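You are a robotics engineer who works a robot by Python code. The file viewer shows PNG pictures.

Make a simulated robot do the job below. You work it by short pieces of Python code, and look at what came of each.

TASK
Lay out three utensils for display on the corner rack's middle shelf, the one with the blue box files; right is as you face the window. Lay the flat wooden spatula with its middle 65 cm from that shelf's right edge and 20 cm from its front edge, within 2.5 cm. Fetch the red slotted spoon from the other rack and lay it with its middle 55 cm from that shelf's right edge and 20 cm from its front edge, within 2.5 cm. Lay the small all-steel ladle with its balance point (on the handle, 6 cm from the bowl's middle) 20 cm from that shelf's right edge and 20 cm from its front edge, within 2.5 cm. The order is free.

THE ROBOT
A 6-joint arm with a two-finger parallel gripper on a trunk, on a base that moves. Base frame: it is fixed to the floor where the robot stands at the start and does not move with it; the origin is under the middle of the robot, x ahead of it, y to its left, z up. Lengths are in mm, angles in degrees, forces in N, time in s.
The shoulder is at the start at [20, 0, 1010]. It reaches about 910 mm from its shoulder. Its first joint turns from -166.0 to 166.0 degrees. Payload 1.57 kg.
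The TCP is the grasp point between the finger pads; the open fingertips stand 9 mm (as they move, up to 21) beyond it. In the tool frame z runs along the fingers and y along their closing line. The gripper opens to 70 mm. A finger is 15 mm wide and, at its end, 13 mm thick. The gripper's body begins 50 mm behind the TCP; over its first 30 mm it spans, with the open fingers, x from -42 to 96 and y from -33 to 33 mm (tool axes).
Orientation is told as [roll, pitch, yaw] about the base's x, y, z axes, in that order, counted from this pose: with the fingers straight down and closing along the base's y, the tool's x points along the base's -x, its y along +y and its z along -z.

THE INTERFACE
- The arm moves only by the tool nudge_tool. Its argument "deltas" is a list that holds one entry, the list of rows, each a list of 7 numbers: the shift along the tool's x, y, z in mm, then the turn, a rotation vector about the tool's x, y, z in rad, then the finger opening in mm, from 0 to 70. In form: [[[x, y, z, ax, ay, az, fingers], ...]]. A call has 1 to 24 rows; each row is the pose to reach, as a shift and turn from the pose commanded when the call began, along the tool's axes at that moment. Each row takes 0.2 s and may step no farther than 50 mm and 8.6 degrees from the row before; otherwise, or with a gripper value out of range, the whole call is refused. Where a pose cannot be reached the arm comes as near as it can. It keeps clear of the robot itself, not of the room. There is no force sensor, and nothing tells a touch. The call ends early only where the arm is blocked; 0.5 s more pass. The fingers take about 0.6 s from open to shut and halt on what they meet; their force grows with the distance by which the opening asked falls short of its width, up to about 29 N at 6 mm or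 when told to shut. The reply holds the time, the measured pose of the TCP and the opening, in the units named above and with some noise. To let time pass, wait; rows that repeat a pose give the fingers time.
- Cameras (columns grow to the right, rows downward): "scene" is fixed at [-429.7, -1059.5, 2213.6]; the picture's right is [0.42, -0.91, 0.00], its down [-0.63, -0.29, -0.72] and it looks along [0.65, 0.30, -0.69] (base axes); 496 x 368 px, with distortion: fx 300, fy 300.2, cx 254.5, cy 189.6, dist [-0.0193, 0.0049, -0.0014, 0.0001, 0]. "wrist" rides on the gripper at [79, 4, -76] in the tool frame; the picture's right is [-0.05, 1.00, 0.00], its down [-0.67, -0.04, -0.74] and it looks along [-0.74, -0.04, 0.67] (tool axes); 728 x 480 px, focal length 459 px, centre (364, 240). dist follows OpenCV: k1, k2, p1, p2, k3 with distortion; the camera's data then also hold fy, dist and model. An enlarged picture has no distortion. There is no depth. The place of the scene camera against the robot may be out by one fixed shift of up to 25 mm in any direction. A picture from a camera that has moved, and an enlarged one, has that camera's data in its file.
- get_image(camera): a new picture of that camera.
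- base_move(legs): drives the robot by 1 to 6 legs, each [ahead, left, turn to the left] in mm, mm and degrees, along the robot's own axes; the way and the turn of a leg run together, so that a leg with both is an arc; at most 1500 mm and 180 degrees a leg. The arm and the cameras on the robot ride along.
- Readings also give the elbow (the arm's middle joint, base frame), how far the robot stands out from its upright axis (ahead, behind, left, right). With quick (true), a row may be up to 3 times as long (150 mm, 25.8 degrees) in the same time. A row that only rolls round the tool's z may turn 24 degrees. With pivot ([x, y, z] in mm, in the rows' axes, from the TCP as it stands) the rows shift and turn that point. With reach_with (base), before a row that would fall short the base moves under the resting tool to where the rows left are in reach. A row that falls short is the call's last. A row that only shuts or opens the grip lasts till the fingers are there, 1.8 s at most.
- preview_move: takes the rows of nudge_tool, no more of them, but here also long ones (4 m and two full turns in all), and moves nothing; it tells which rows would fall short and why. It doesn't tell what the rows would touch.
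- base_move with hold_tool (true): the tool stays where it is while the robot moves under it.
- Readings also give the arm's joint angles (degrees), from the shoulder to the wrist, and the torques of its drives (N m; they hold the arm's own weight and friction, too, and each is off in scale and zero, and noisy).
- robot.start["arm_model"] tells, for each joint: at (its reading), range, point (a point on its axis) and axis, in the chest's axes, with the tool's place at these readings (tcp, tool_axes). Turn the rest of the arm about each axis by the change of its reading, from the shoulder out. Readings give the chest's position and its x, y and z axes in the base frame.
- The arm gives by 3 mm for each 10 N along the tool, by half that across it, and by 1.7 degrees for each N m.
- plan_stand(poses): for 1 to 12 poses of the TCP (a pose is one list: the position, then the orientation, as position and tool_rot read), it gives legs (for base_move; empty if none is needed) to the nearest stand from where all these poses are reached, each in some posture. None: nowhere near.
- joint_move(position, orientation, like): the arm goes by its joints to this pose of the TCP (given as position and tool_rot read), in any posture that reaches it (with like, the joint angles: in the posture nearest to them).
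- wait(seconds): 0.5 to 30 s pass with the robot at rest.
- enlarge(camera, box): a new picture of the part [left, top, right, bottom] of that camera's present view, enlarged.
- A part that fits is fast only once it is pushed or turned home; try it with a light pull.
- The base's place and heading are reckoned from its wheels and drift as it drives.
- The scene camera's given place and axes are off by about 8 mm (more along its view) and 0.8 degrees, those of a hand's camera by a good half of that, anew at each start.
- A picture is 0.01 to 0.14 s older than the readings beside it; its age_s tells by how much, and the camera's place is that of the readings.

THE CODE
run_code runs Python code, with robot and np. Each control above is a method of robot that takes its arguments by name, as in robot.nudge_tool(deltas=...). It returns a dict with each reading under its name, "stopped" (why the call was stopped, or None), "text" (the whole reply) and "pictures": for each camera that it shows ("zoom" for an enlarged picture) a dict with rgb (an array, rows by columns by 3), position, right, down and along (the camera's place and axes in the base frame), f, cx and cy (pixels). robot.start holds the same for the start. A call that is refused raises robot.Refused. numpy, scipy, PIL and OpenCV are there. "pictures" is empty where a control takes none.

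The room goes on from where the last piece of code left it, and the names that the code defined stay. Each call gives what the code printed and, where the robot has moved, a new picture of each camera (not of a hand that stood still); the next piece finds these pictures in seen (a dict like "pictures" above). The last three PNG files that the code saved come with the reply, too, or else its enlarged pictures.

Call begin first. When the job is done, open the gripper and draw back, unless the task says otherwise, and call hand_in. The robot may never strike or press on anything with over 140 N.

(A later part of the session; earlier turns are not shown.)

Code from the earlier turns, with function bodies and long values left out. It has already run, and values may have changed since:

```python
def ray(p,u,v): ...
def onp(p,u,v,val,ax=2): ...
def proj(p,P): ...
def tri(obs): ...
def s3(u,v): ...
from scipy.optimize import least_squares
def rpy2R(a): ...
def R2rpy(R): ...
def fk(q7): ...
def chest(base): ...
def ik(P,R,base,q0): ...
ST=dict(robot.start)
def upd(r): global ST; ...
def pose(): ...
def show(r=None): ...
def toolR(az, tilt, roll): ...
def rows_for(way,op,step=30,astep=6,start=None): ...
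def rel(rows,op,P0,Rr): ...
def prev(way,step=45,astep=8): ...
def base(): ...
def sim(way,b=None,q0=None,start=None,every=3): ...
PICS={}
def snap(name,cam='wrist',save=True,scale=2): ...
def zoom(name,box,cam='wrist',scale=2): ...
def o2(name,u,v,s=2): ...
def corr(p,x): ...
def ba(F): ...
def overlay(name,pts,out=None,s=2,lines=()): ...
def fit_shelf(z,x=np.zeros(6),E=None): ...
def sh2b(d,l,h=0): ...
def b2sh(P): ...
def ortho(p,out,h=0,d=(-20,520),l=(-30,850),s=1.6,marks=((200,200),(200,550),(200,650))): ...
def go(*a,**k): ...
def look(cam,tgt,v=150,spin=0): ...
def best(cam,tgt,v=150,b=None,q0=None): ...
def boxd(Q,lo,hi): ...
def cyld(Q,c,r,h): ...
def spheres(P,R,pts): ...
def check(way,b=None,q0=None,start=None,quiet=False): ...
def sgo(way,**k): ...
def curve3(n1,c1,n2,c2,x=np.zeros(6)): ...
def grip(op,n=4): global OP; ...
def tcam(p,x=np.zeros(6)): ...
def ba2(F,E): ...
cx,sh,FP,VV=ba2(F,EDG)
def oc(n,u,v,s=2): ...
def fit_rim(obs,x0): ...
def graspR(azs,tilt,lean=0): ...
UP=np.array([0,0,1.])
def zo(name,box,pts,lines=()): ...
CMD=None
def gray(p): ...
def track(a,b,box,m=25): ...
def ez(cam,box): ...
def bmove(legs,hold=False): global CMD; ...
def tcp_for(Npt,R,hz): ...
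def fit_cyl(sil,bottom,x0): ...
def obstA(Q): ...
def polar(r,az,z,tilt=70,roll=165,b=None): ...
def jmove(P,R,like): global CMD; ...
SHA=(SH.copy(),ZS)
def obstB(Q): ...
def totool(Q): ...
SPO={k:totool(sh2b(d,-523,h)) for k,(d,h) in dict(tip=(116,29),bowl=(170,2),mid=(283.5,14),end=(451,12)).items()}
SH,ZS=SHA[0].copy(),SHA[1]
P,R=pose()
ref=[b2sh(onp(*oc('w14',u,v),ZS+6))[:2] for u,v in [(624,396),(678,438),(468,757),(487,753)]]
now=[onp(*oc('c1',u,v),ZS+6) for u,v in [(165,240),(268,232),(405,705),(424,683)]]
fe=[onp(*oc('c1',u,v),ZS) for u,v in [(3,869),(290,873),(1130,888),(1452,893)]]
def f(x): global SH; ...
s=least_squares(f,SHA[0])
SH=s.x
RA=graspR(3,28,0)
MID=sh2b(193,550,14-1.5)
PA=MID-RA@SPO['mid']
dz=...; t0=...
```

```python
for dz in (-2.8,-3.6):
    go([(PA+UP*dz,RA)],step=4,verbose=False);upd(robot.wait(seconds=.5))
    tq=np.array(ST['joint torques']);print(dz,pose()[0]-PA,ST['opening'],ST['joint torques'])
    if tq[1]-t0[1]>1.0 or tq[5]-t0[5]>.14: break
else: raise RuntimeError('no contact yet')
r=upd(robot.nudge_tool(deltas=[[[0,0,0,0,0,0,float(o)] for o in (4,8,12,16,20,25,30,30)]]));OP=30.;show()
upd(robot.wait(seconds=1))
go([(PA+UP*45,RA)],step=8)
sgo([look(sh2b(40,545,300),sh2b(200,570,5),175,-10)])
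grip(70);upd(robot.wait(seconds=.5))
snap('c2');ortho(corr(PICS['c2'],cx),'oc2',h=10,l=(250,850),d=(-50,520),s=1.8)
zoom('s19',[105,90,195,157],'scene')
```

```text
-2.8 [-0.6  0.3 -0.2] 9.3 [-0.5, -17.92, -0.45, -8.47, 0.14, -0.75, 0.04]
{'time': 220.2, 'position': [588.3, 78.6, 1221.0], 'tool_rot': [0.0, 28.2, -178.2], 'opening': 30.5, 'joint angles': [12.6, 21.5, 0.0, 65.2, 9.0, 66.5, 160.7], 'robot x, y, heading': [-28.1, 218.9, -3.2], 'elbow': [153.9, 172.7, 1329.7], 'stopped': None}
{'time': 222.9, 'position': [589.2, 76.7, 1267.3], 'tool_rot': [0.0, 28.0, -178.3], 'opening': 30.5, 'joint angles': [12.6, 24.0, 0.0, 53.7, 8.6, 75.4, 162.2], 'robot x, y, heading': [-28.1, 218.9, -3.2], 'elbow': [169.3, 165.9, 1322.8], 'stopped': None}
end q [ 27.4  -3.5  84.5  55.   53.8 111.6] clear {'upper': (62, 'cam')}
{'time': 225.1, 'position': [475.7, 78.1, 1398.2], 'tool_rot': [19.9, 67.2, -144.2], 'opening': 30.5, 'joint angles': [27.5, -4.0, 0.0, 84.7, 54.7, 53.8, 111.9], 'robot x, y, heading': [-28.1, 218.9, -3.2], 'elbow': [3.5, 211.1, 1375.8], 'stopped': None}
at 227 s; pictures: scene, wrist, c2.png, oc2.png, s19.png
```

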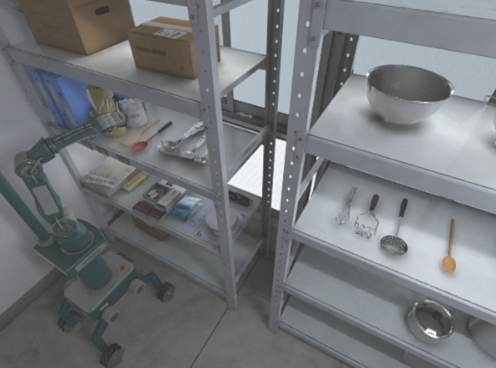

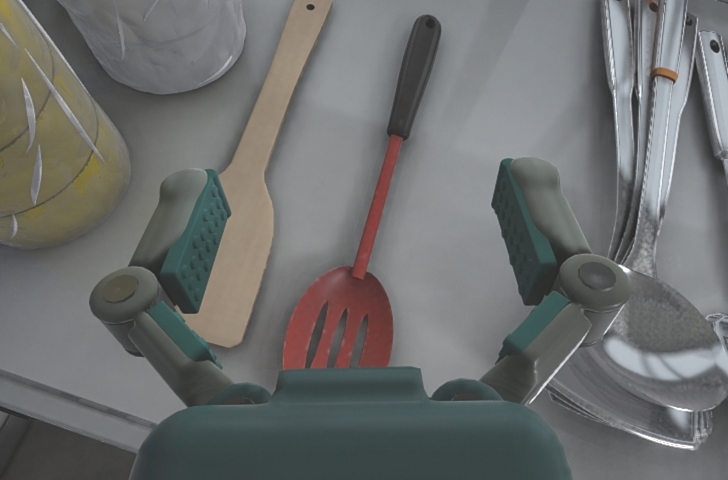

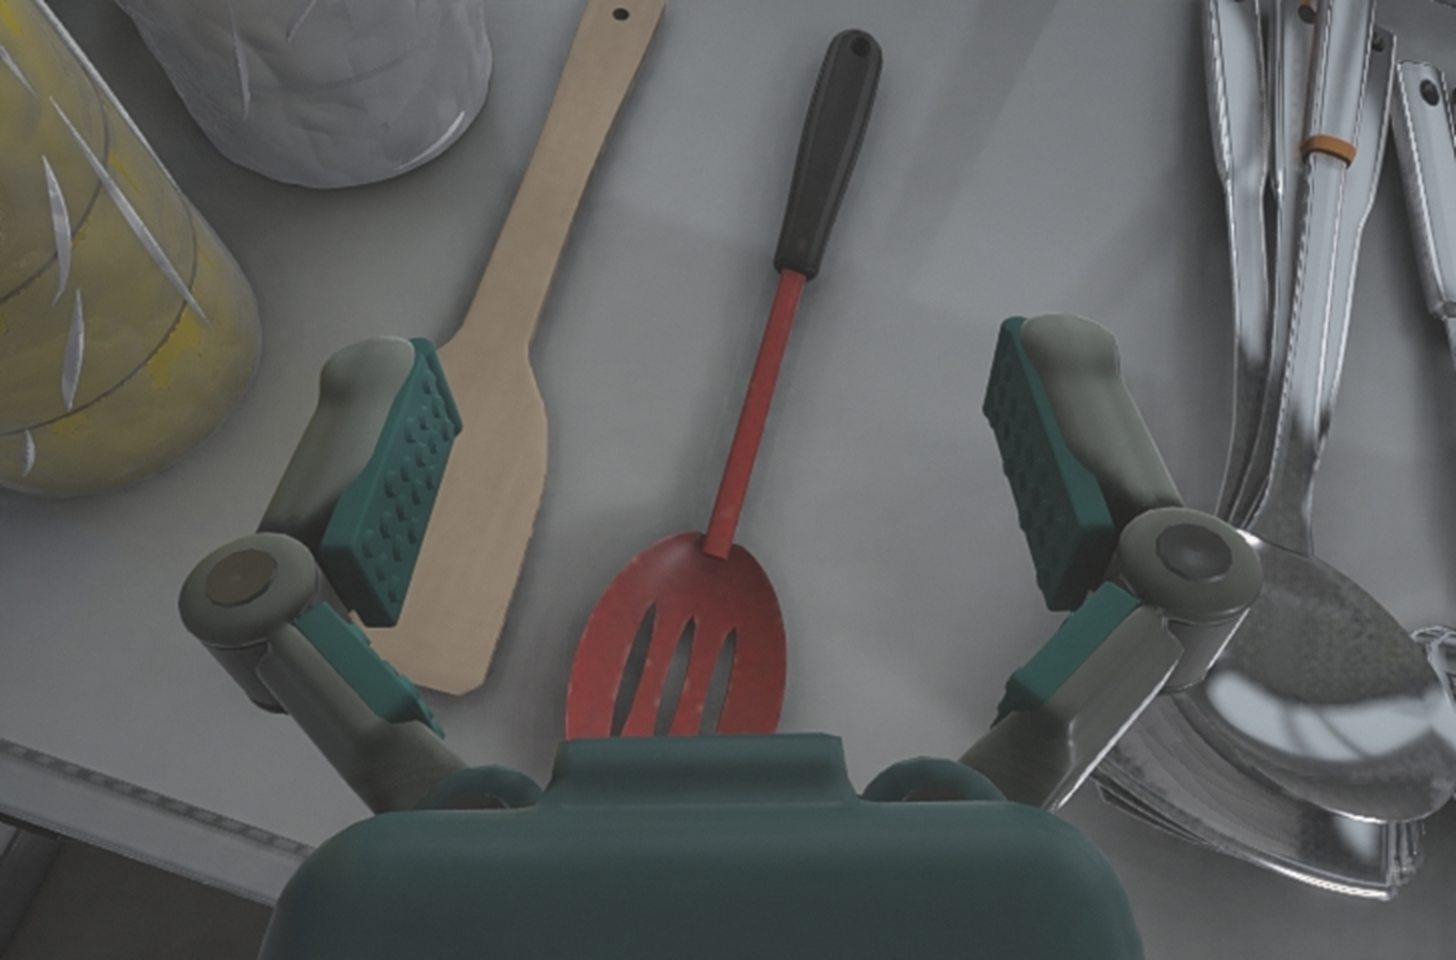

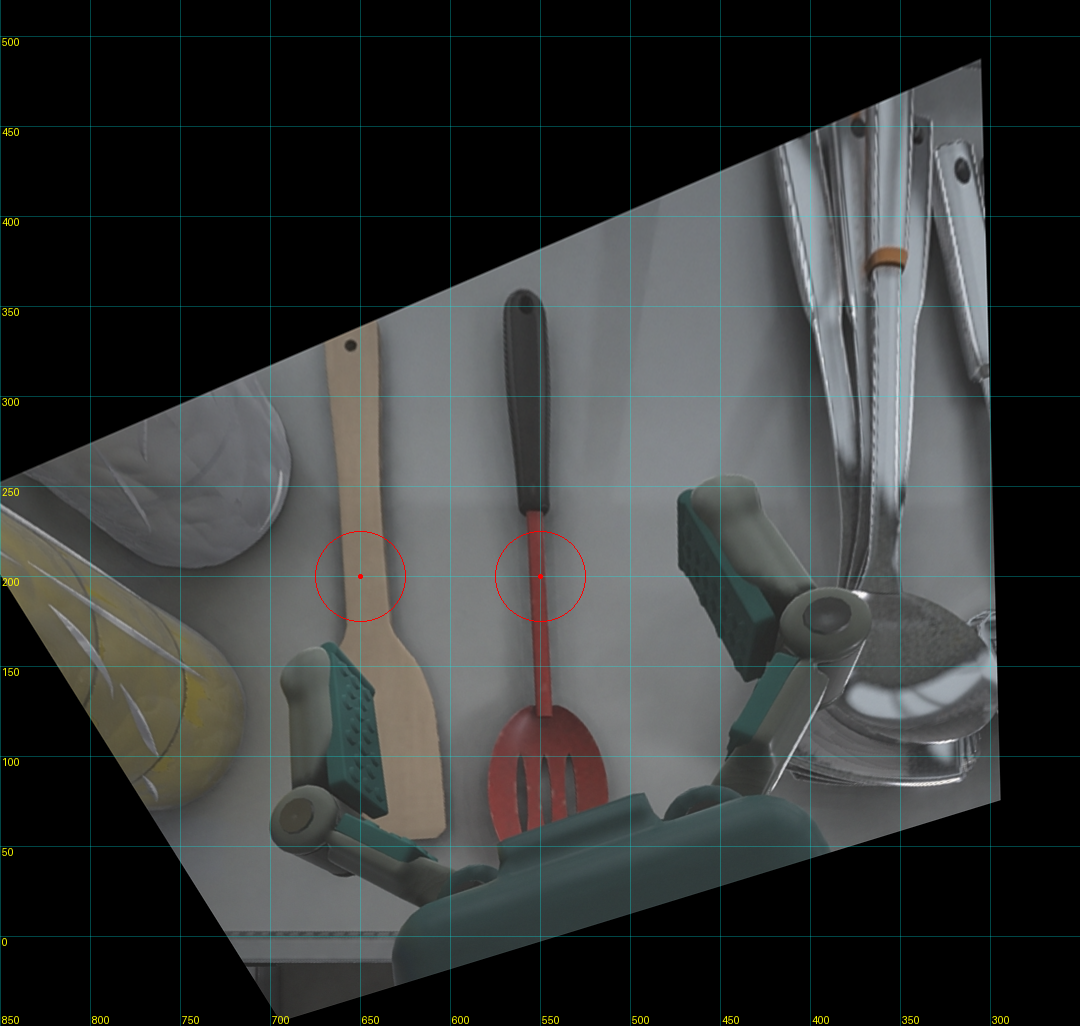

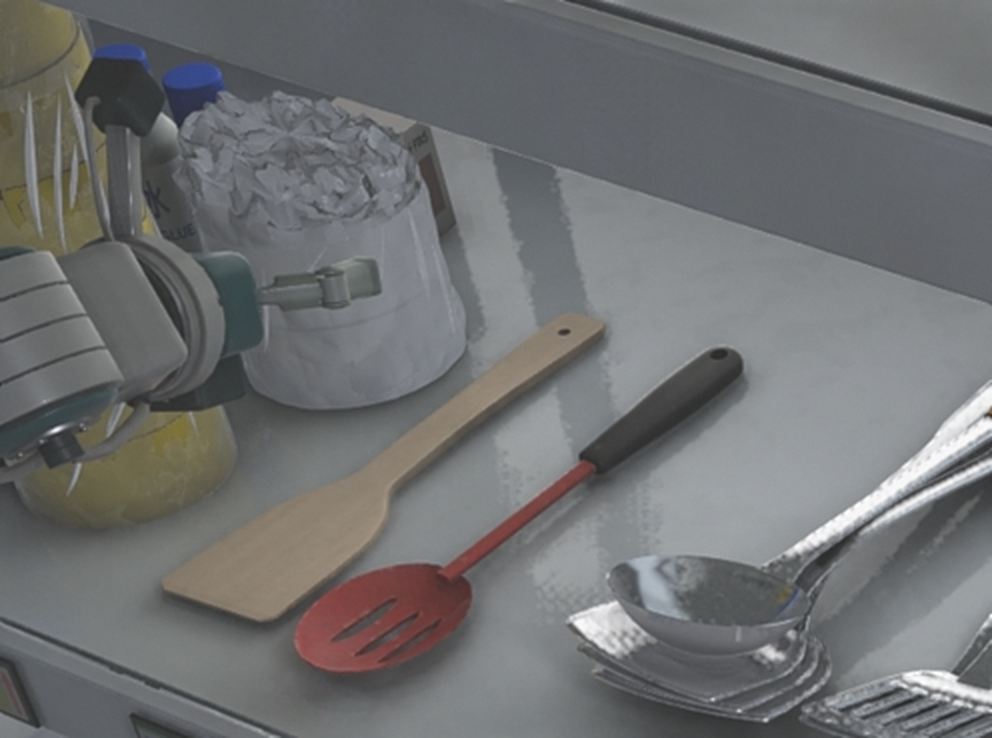

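```python
zoom('s20',[116,115,164,151],'scene',scale=3)
best(sh2b(20,330,310),sh2b(220,230,5),190)
sgo([look(sh2b(20,500,300),sh2b(200,480,5),160,-20),look(sh2b(20,330,310),sh2b(220,230,5),190,0)]);upd(robot.wait(seconds=.5))
snap('c3');ortho(corr(PICS['c3'],cx),'oc3',h=0,l=(-60,650),d=(-50,520),s=1.8)
```

```text
-60 [ 73.7 296.  217.9] [52.  30.8 32.7 58.1 81.7 86.9] 0.0 wr [-96.9 257.4 295. ] elb [-275.6  502.6  101.5]
-45 [ 73.  297.6 217. ] [51.  20.3 52.6 59.6 66.1 90.3] 0.0 wr [-107.6  286.6  278.5] elb [-307.   550.4  136.5]
-30 [ 72.8 299.3 216.3] [48.9 13.7 64.2 59.6 51.8 98.4] 0.0 wr [-110.7  319.3  265.7] elb [-326.8  584.   152.8]
-15 [ 73.1 301.2 215.9] [ 45.6   9.1  71.5  55.2  38.1 111.9] 0.0 wr [-106.   353.3  257.6] elb [-340.2  609.   161.5]
0 [ 73.7 302.9 215.7] [ 41.4   6.4  75.4  40.1  26.2 136.4] 0.0 wr [-93.8 386.3 254.8] elb [-347.5  625.4  165.5]
15 [ 74.7 304.6 215.8] [ 37.9   5.5  76.4  13.8  20.8 172. ] 7.2 wr [-80.2 409.7 255.1] elb [-348.5  632.6  166.7]
30 [ 76.  305.9 216.2] [ 39.2   4.4  80.   22.6  16.3 172. ] 48.1 wr [-88.8 404.  240.6] elb [-354.5  635.5  168. ]
45 [ 77.5 306.9 216.9] [ 39.4   3.3  85.1  32.9   8.5 172. ] 86.7 wr [-92.  405.4 217.9] elb [-360.2  640.3  169.3]
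60 [ 79.1 307.4 217.7] [ 25.4  15.5  56.7 136.6 -55.9  76.6] 0.0 wr [  6.9 466.9 294.5] elb [-285.4  617.7  148.6]
end q [ 41.4   6.4  75.4  40.1  26.2 136.4] clear {'upper': (52, 'cam')}
{'time': 230.1, 'position': [459.7, -169.1, 1415.6], 'tool_rot': [13.6, 77.8, 166.5], 'opening': 69.9, 'joint angles': [41.8, 5.8, 0.0, 75.6, 40.8, 26.9, 135.8], 'robot x, y, heading': [-28.1, 218.9, -3.2], 'elbow': [47.8, 166.0, 1364.5], 'stopped': None}
at 231 s; pictures: scene, wrist, s20.png, c3.png, oc3.png
```

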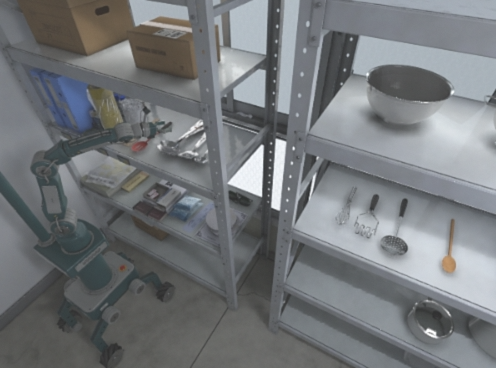

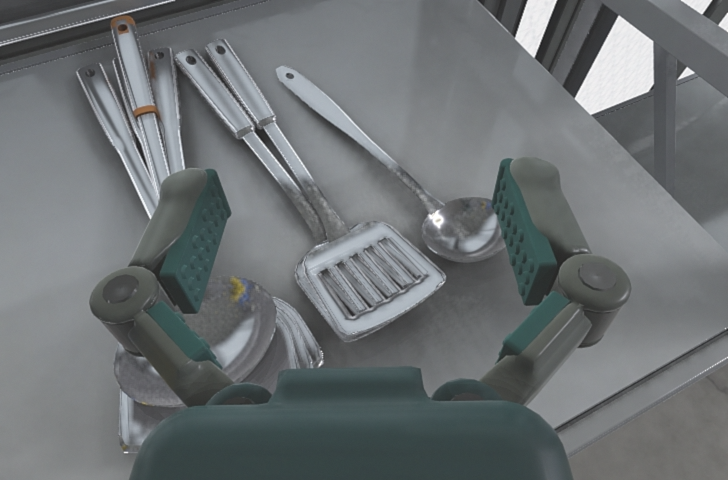

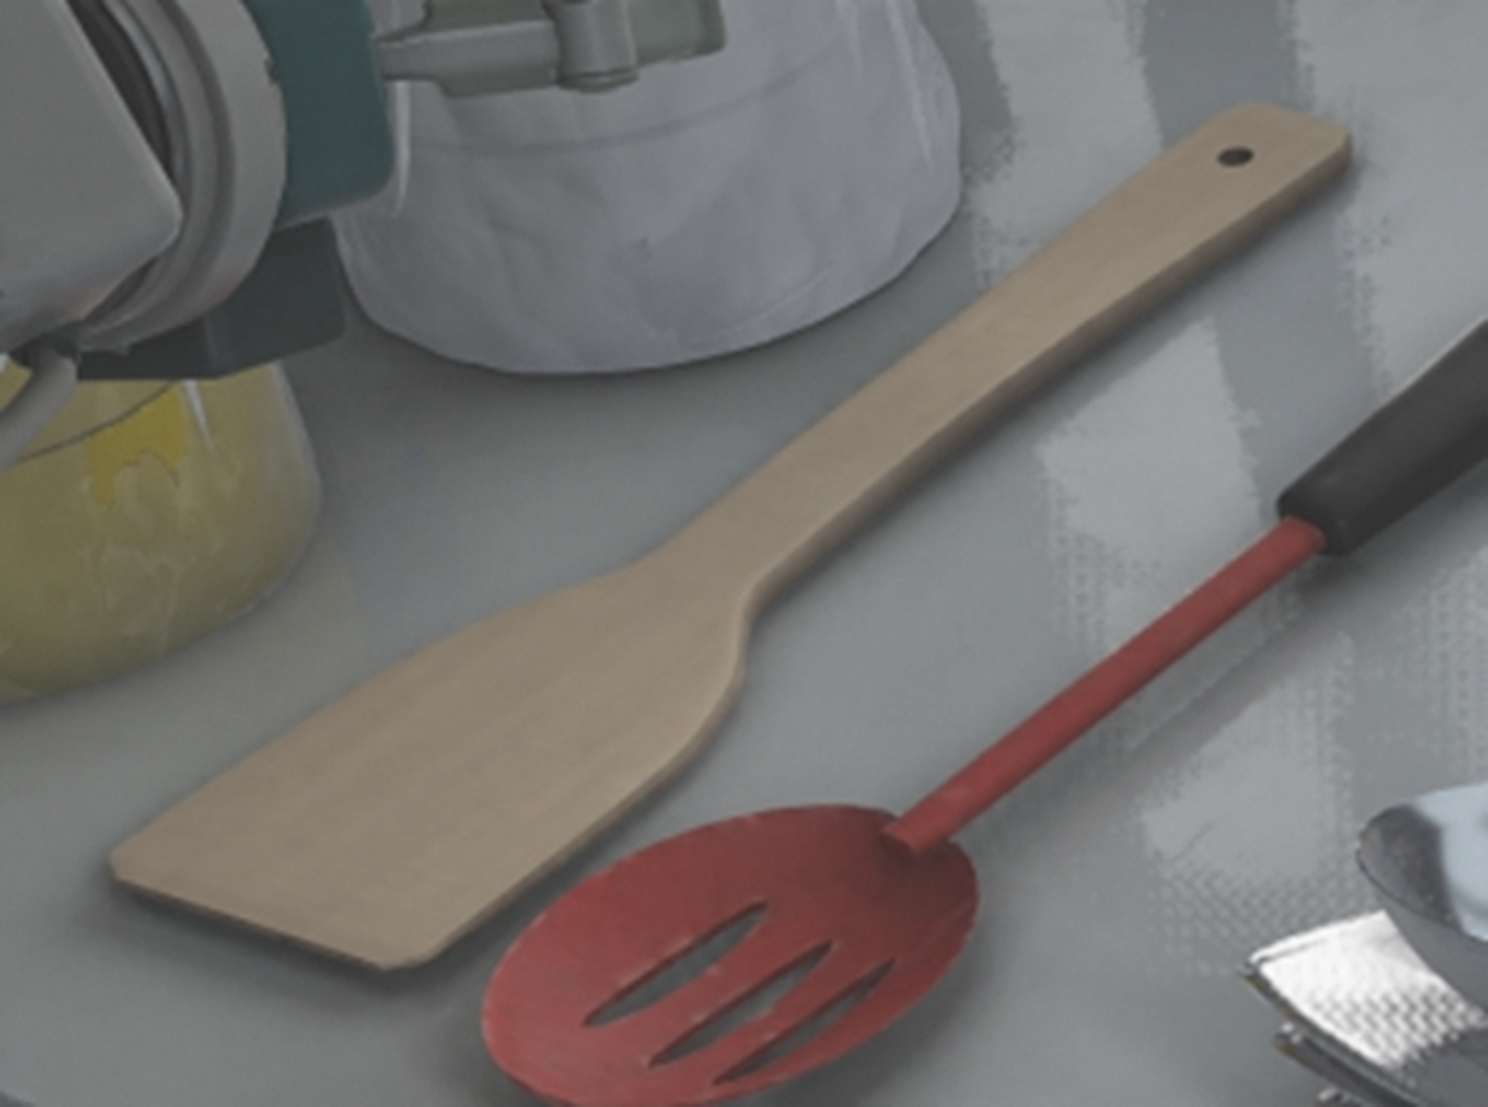

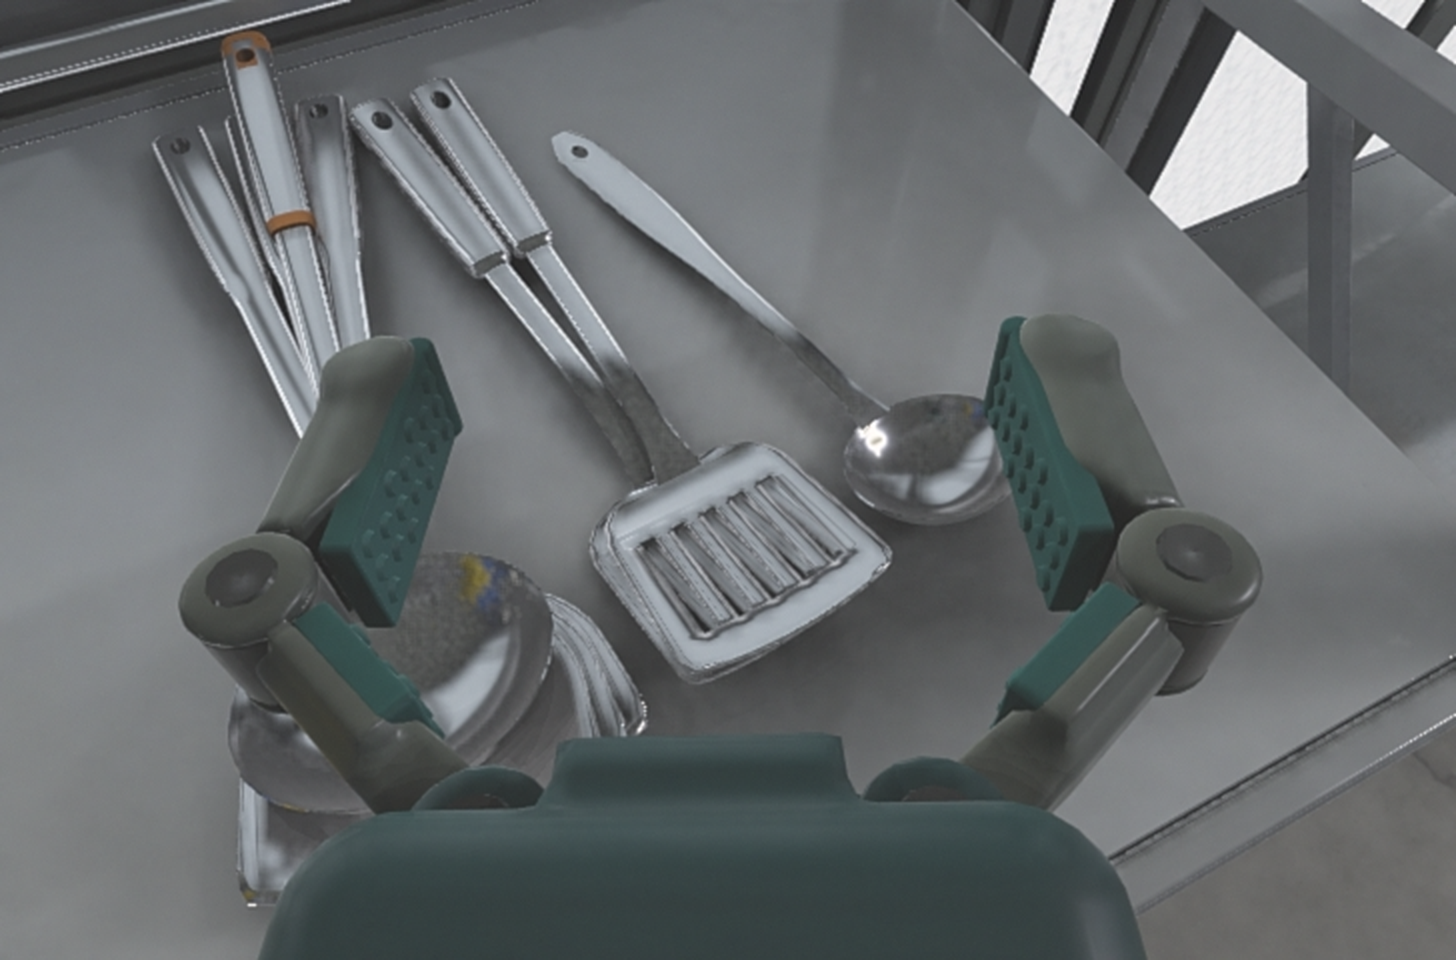

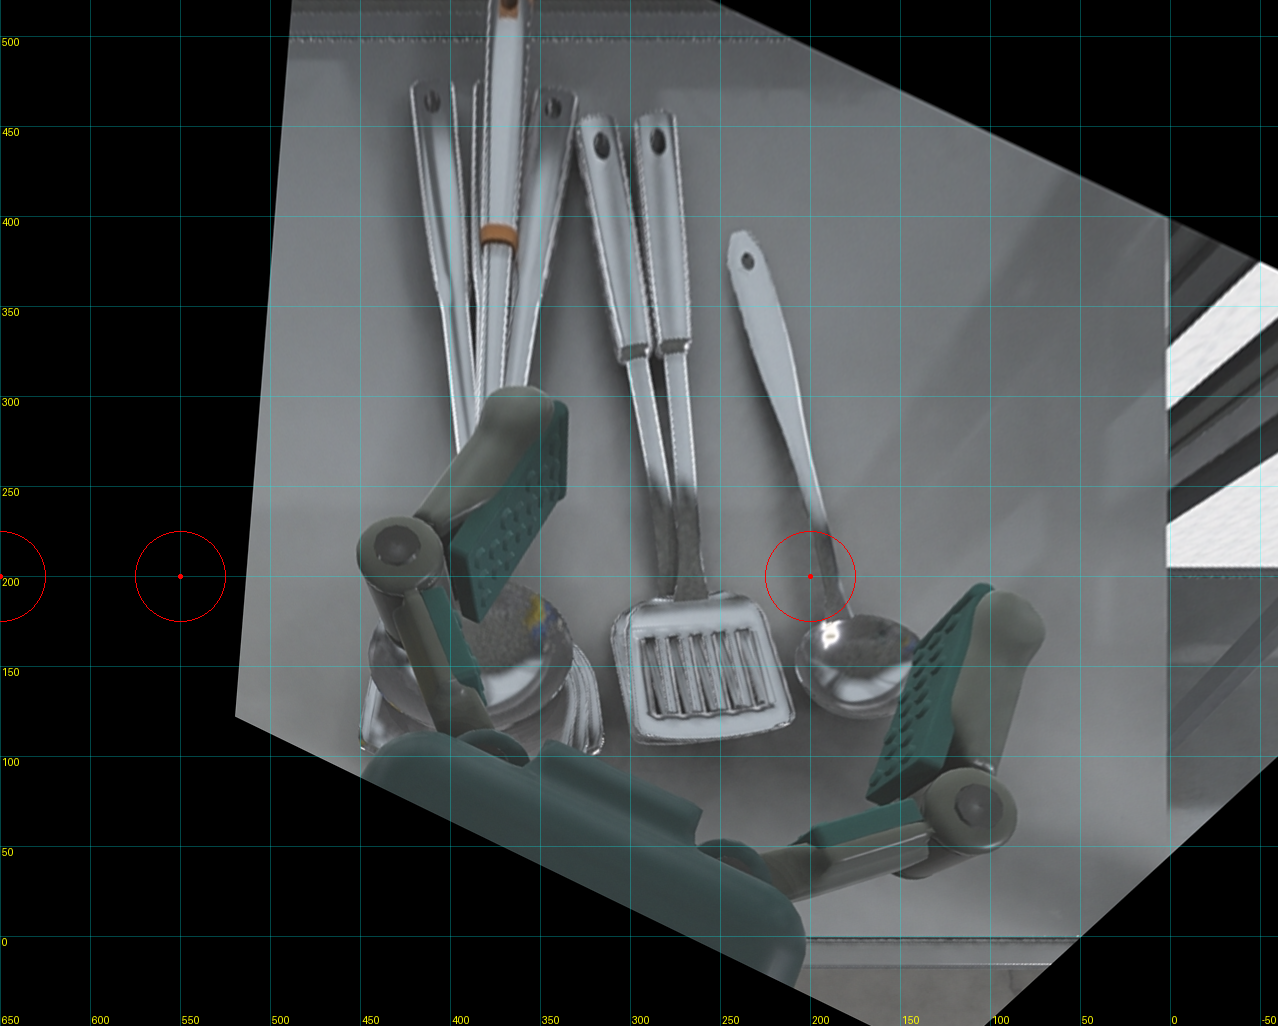

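```python
nk=b2sh(onp(*oc('c3',872,417),ZS+11));hl=b2sh(onp(*oc('c3',579,152),ZS+3));u=(hl-nk)[:2];u/=np.linalg.norm(u)
print('edges',b2sh(onp(*oc('c3',1300,350),ZS)),b2sh(onp(*oc('c3',1300,746),ZS)))
print('ladle balance',nk[:2]+u*30)
e=b2sh(onp(*oc('c2',860,30),ZS+11));n=b2sh(onp(*oc('c2',715,555),ZS+15));u=(e-n)[:2];u/=np.linalg.norm(u);print('spoon middle',e[:2]-u*167.5)
h=b2sh(onp(*oc('c2',621,14),ZS+6));print('spatula hole',h,'middle',h[:2]-np.array([np.cos(.07),np.sin(.07)])*128)
print('turner holes',b2sh(onp(*oc('c3',382,120),ZS+13)),b2sh(onp(*oc('c3',441,100),ZS+13)),'band',b2sh(onp(*oc('c3',291,221),ZS+30.5)))
bmove([[-260,0,0]])
upd(robot.wait(seconds=2));print(b2sh(pose()[0]),ST['opening'])
zoom('final',[60,70,240,204],'scene');zoom('finalB',[320,170,480,290],'scene')
```

```text
edges [127.4   2.2   0. ] [ -0.4 122.    0. ]
ladle balance [200.8 196.4]
spoon middle [191.1 551.2]
spatula hole [332.2 656.7   6. ] middle [204.5 647.8]
turner holes [421.6 316.3  13. ] [423.4 286.4  13. ] band [352.7 368.3  30.5]
{'time': 232.6, 'position': [198.6, -152.2, 1417.5], 'tool_rot': [13.5, 77.7, 166.6], 'opening': 69.9, 'joint angles': [41.8, 5.8, 0.0, 75.6, 40.9, 27.0, 135.7], 'robot x, y, heading': [-286.5, 235.8, -3.1], 'elbow': [-215.5, 180.9, 1365.8], 'stopped': None}
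[-188.1  313.3  217.2] 69.9
at 235 s; pictures: scene, wrist, final.png, finalB.png
```

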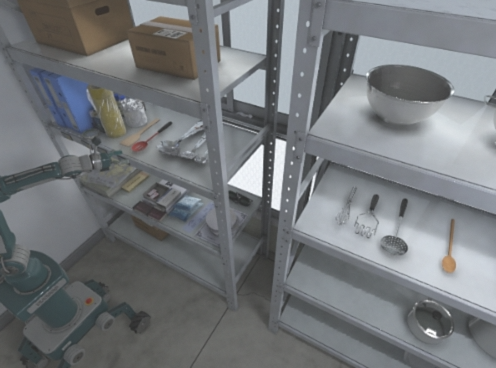

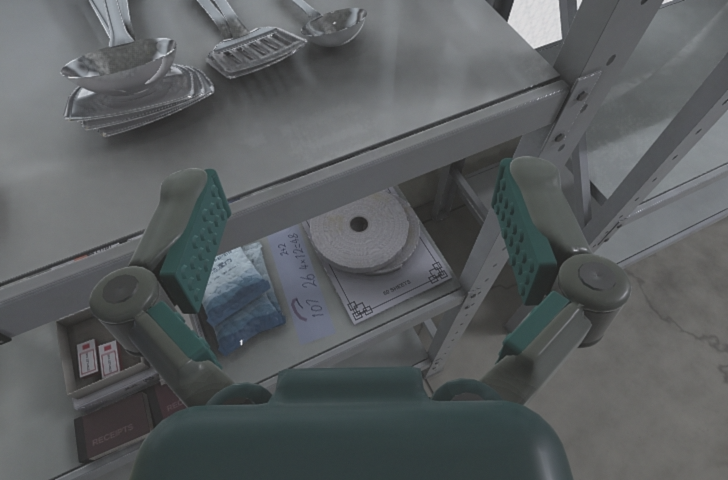

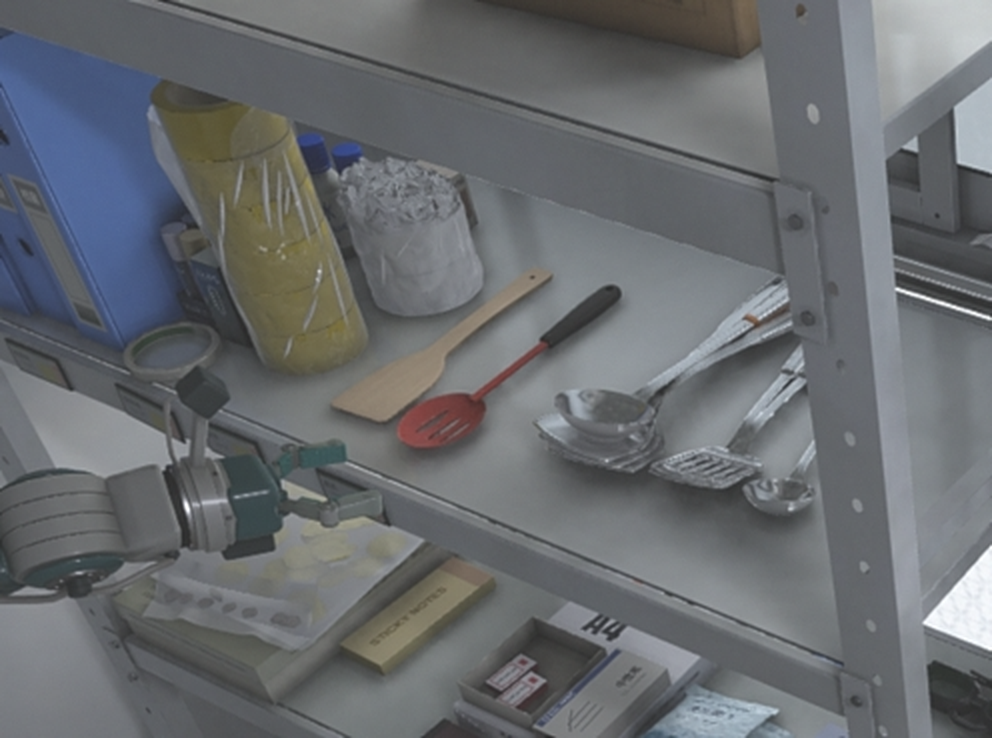

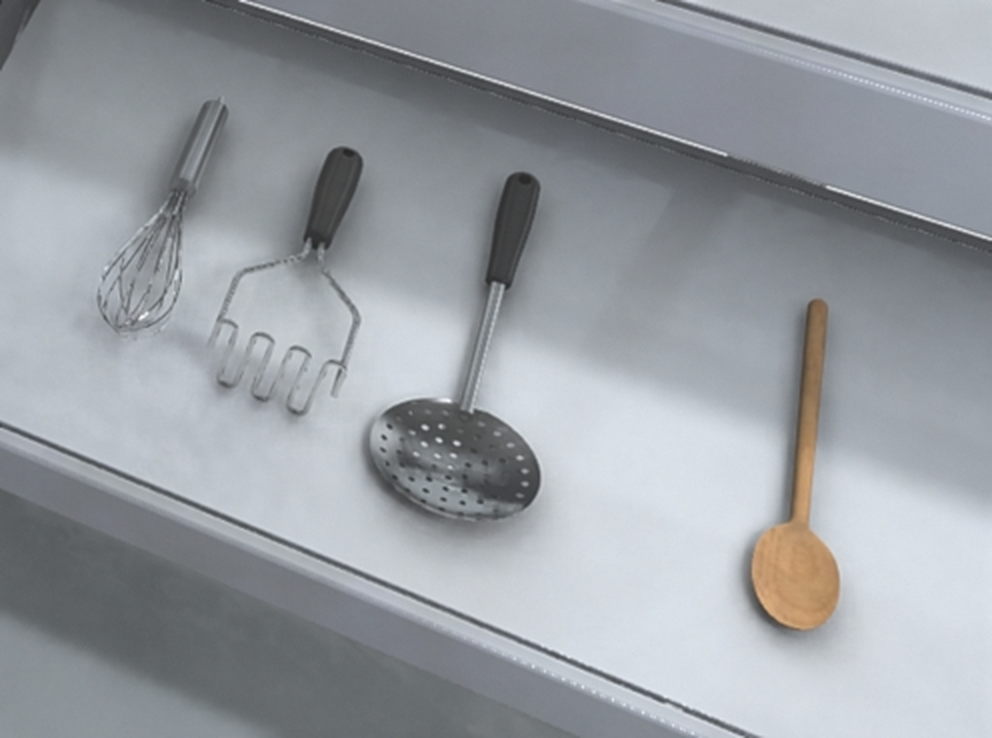

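Request:
hand_in()

```text
Handed in.
```

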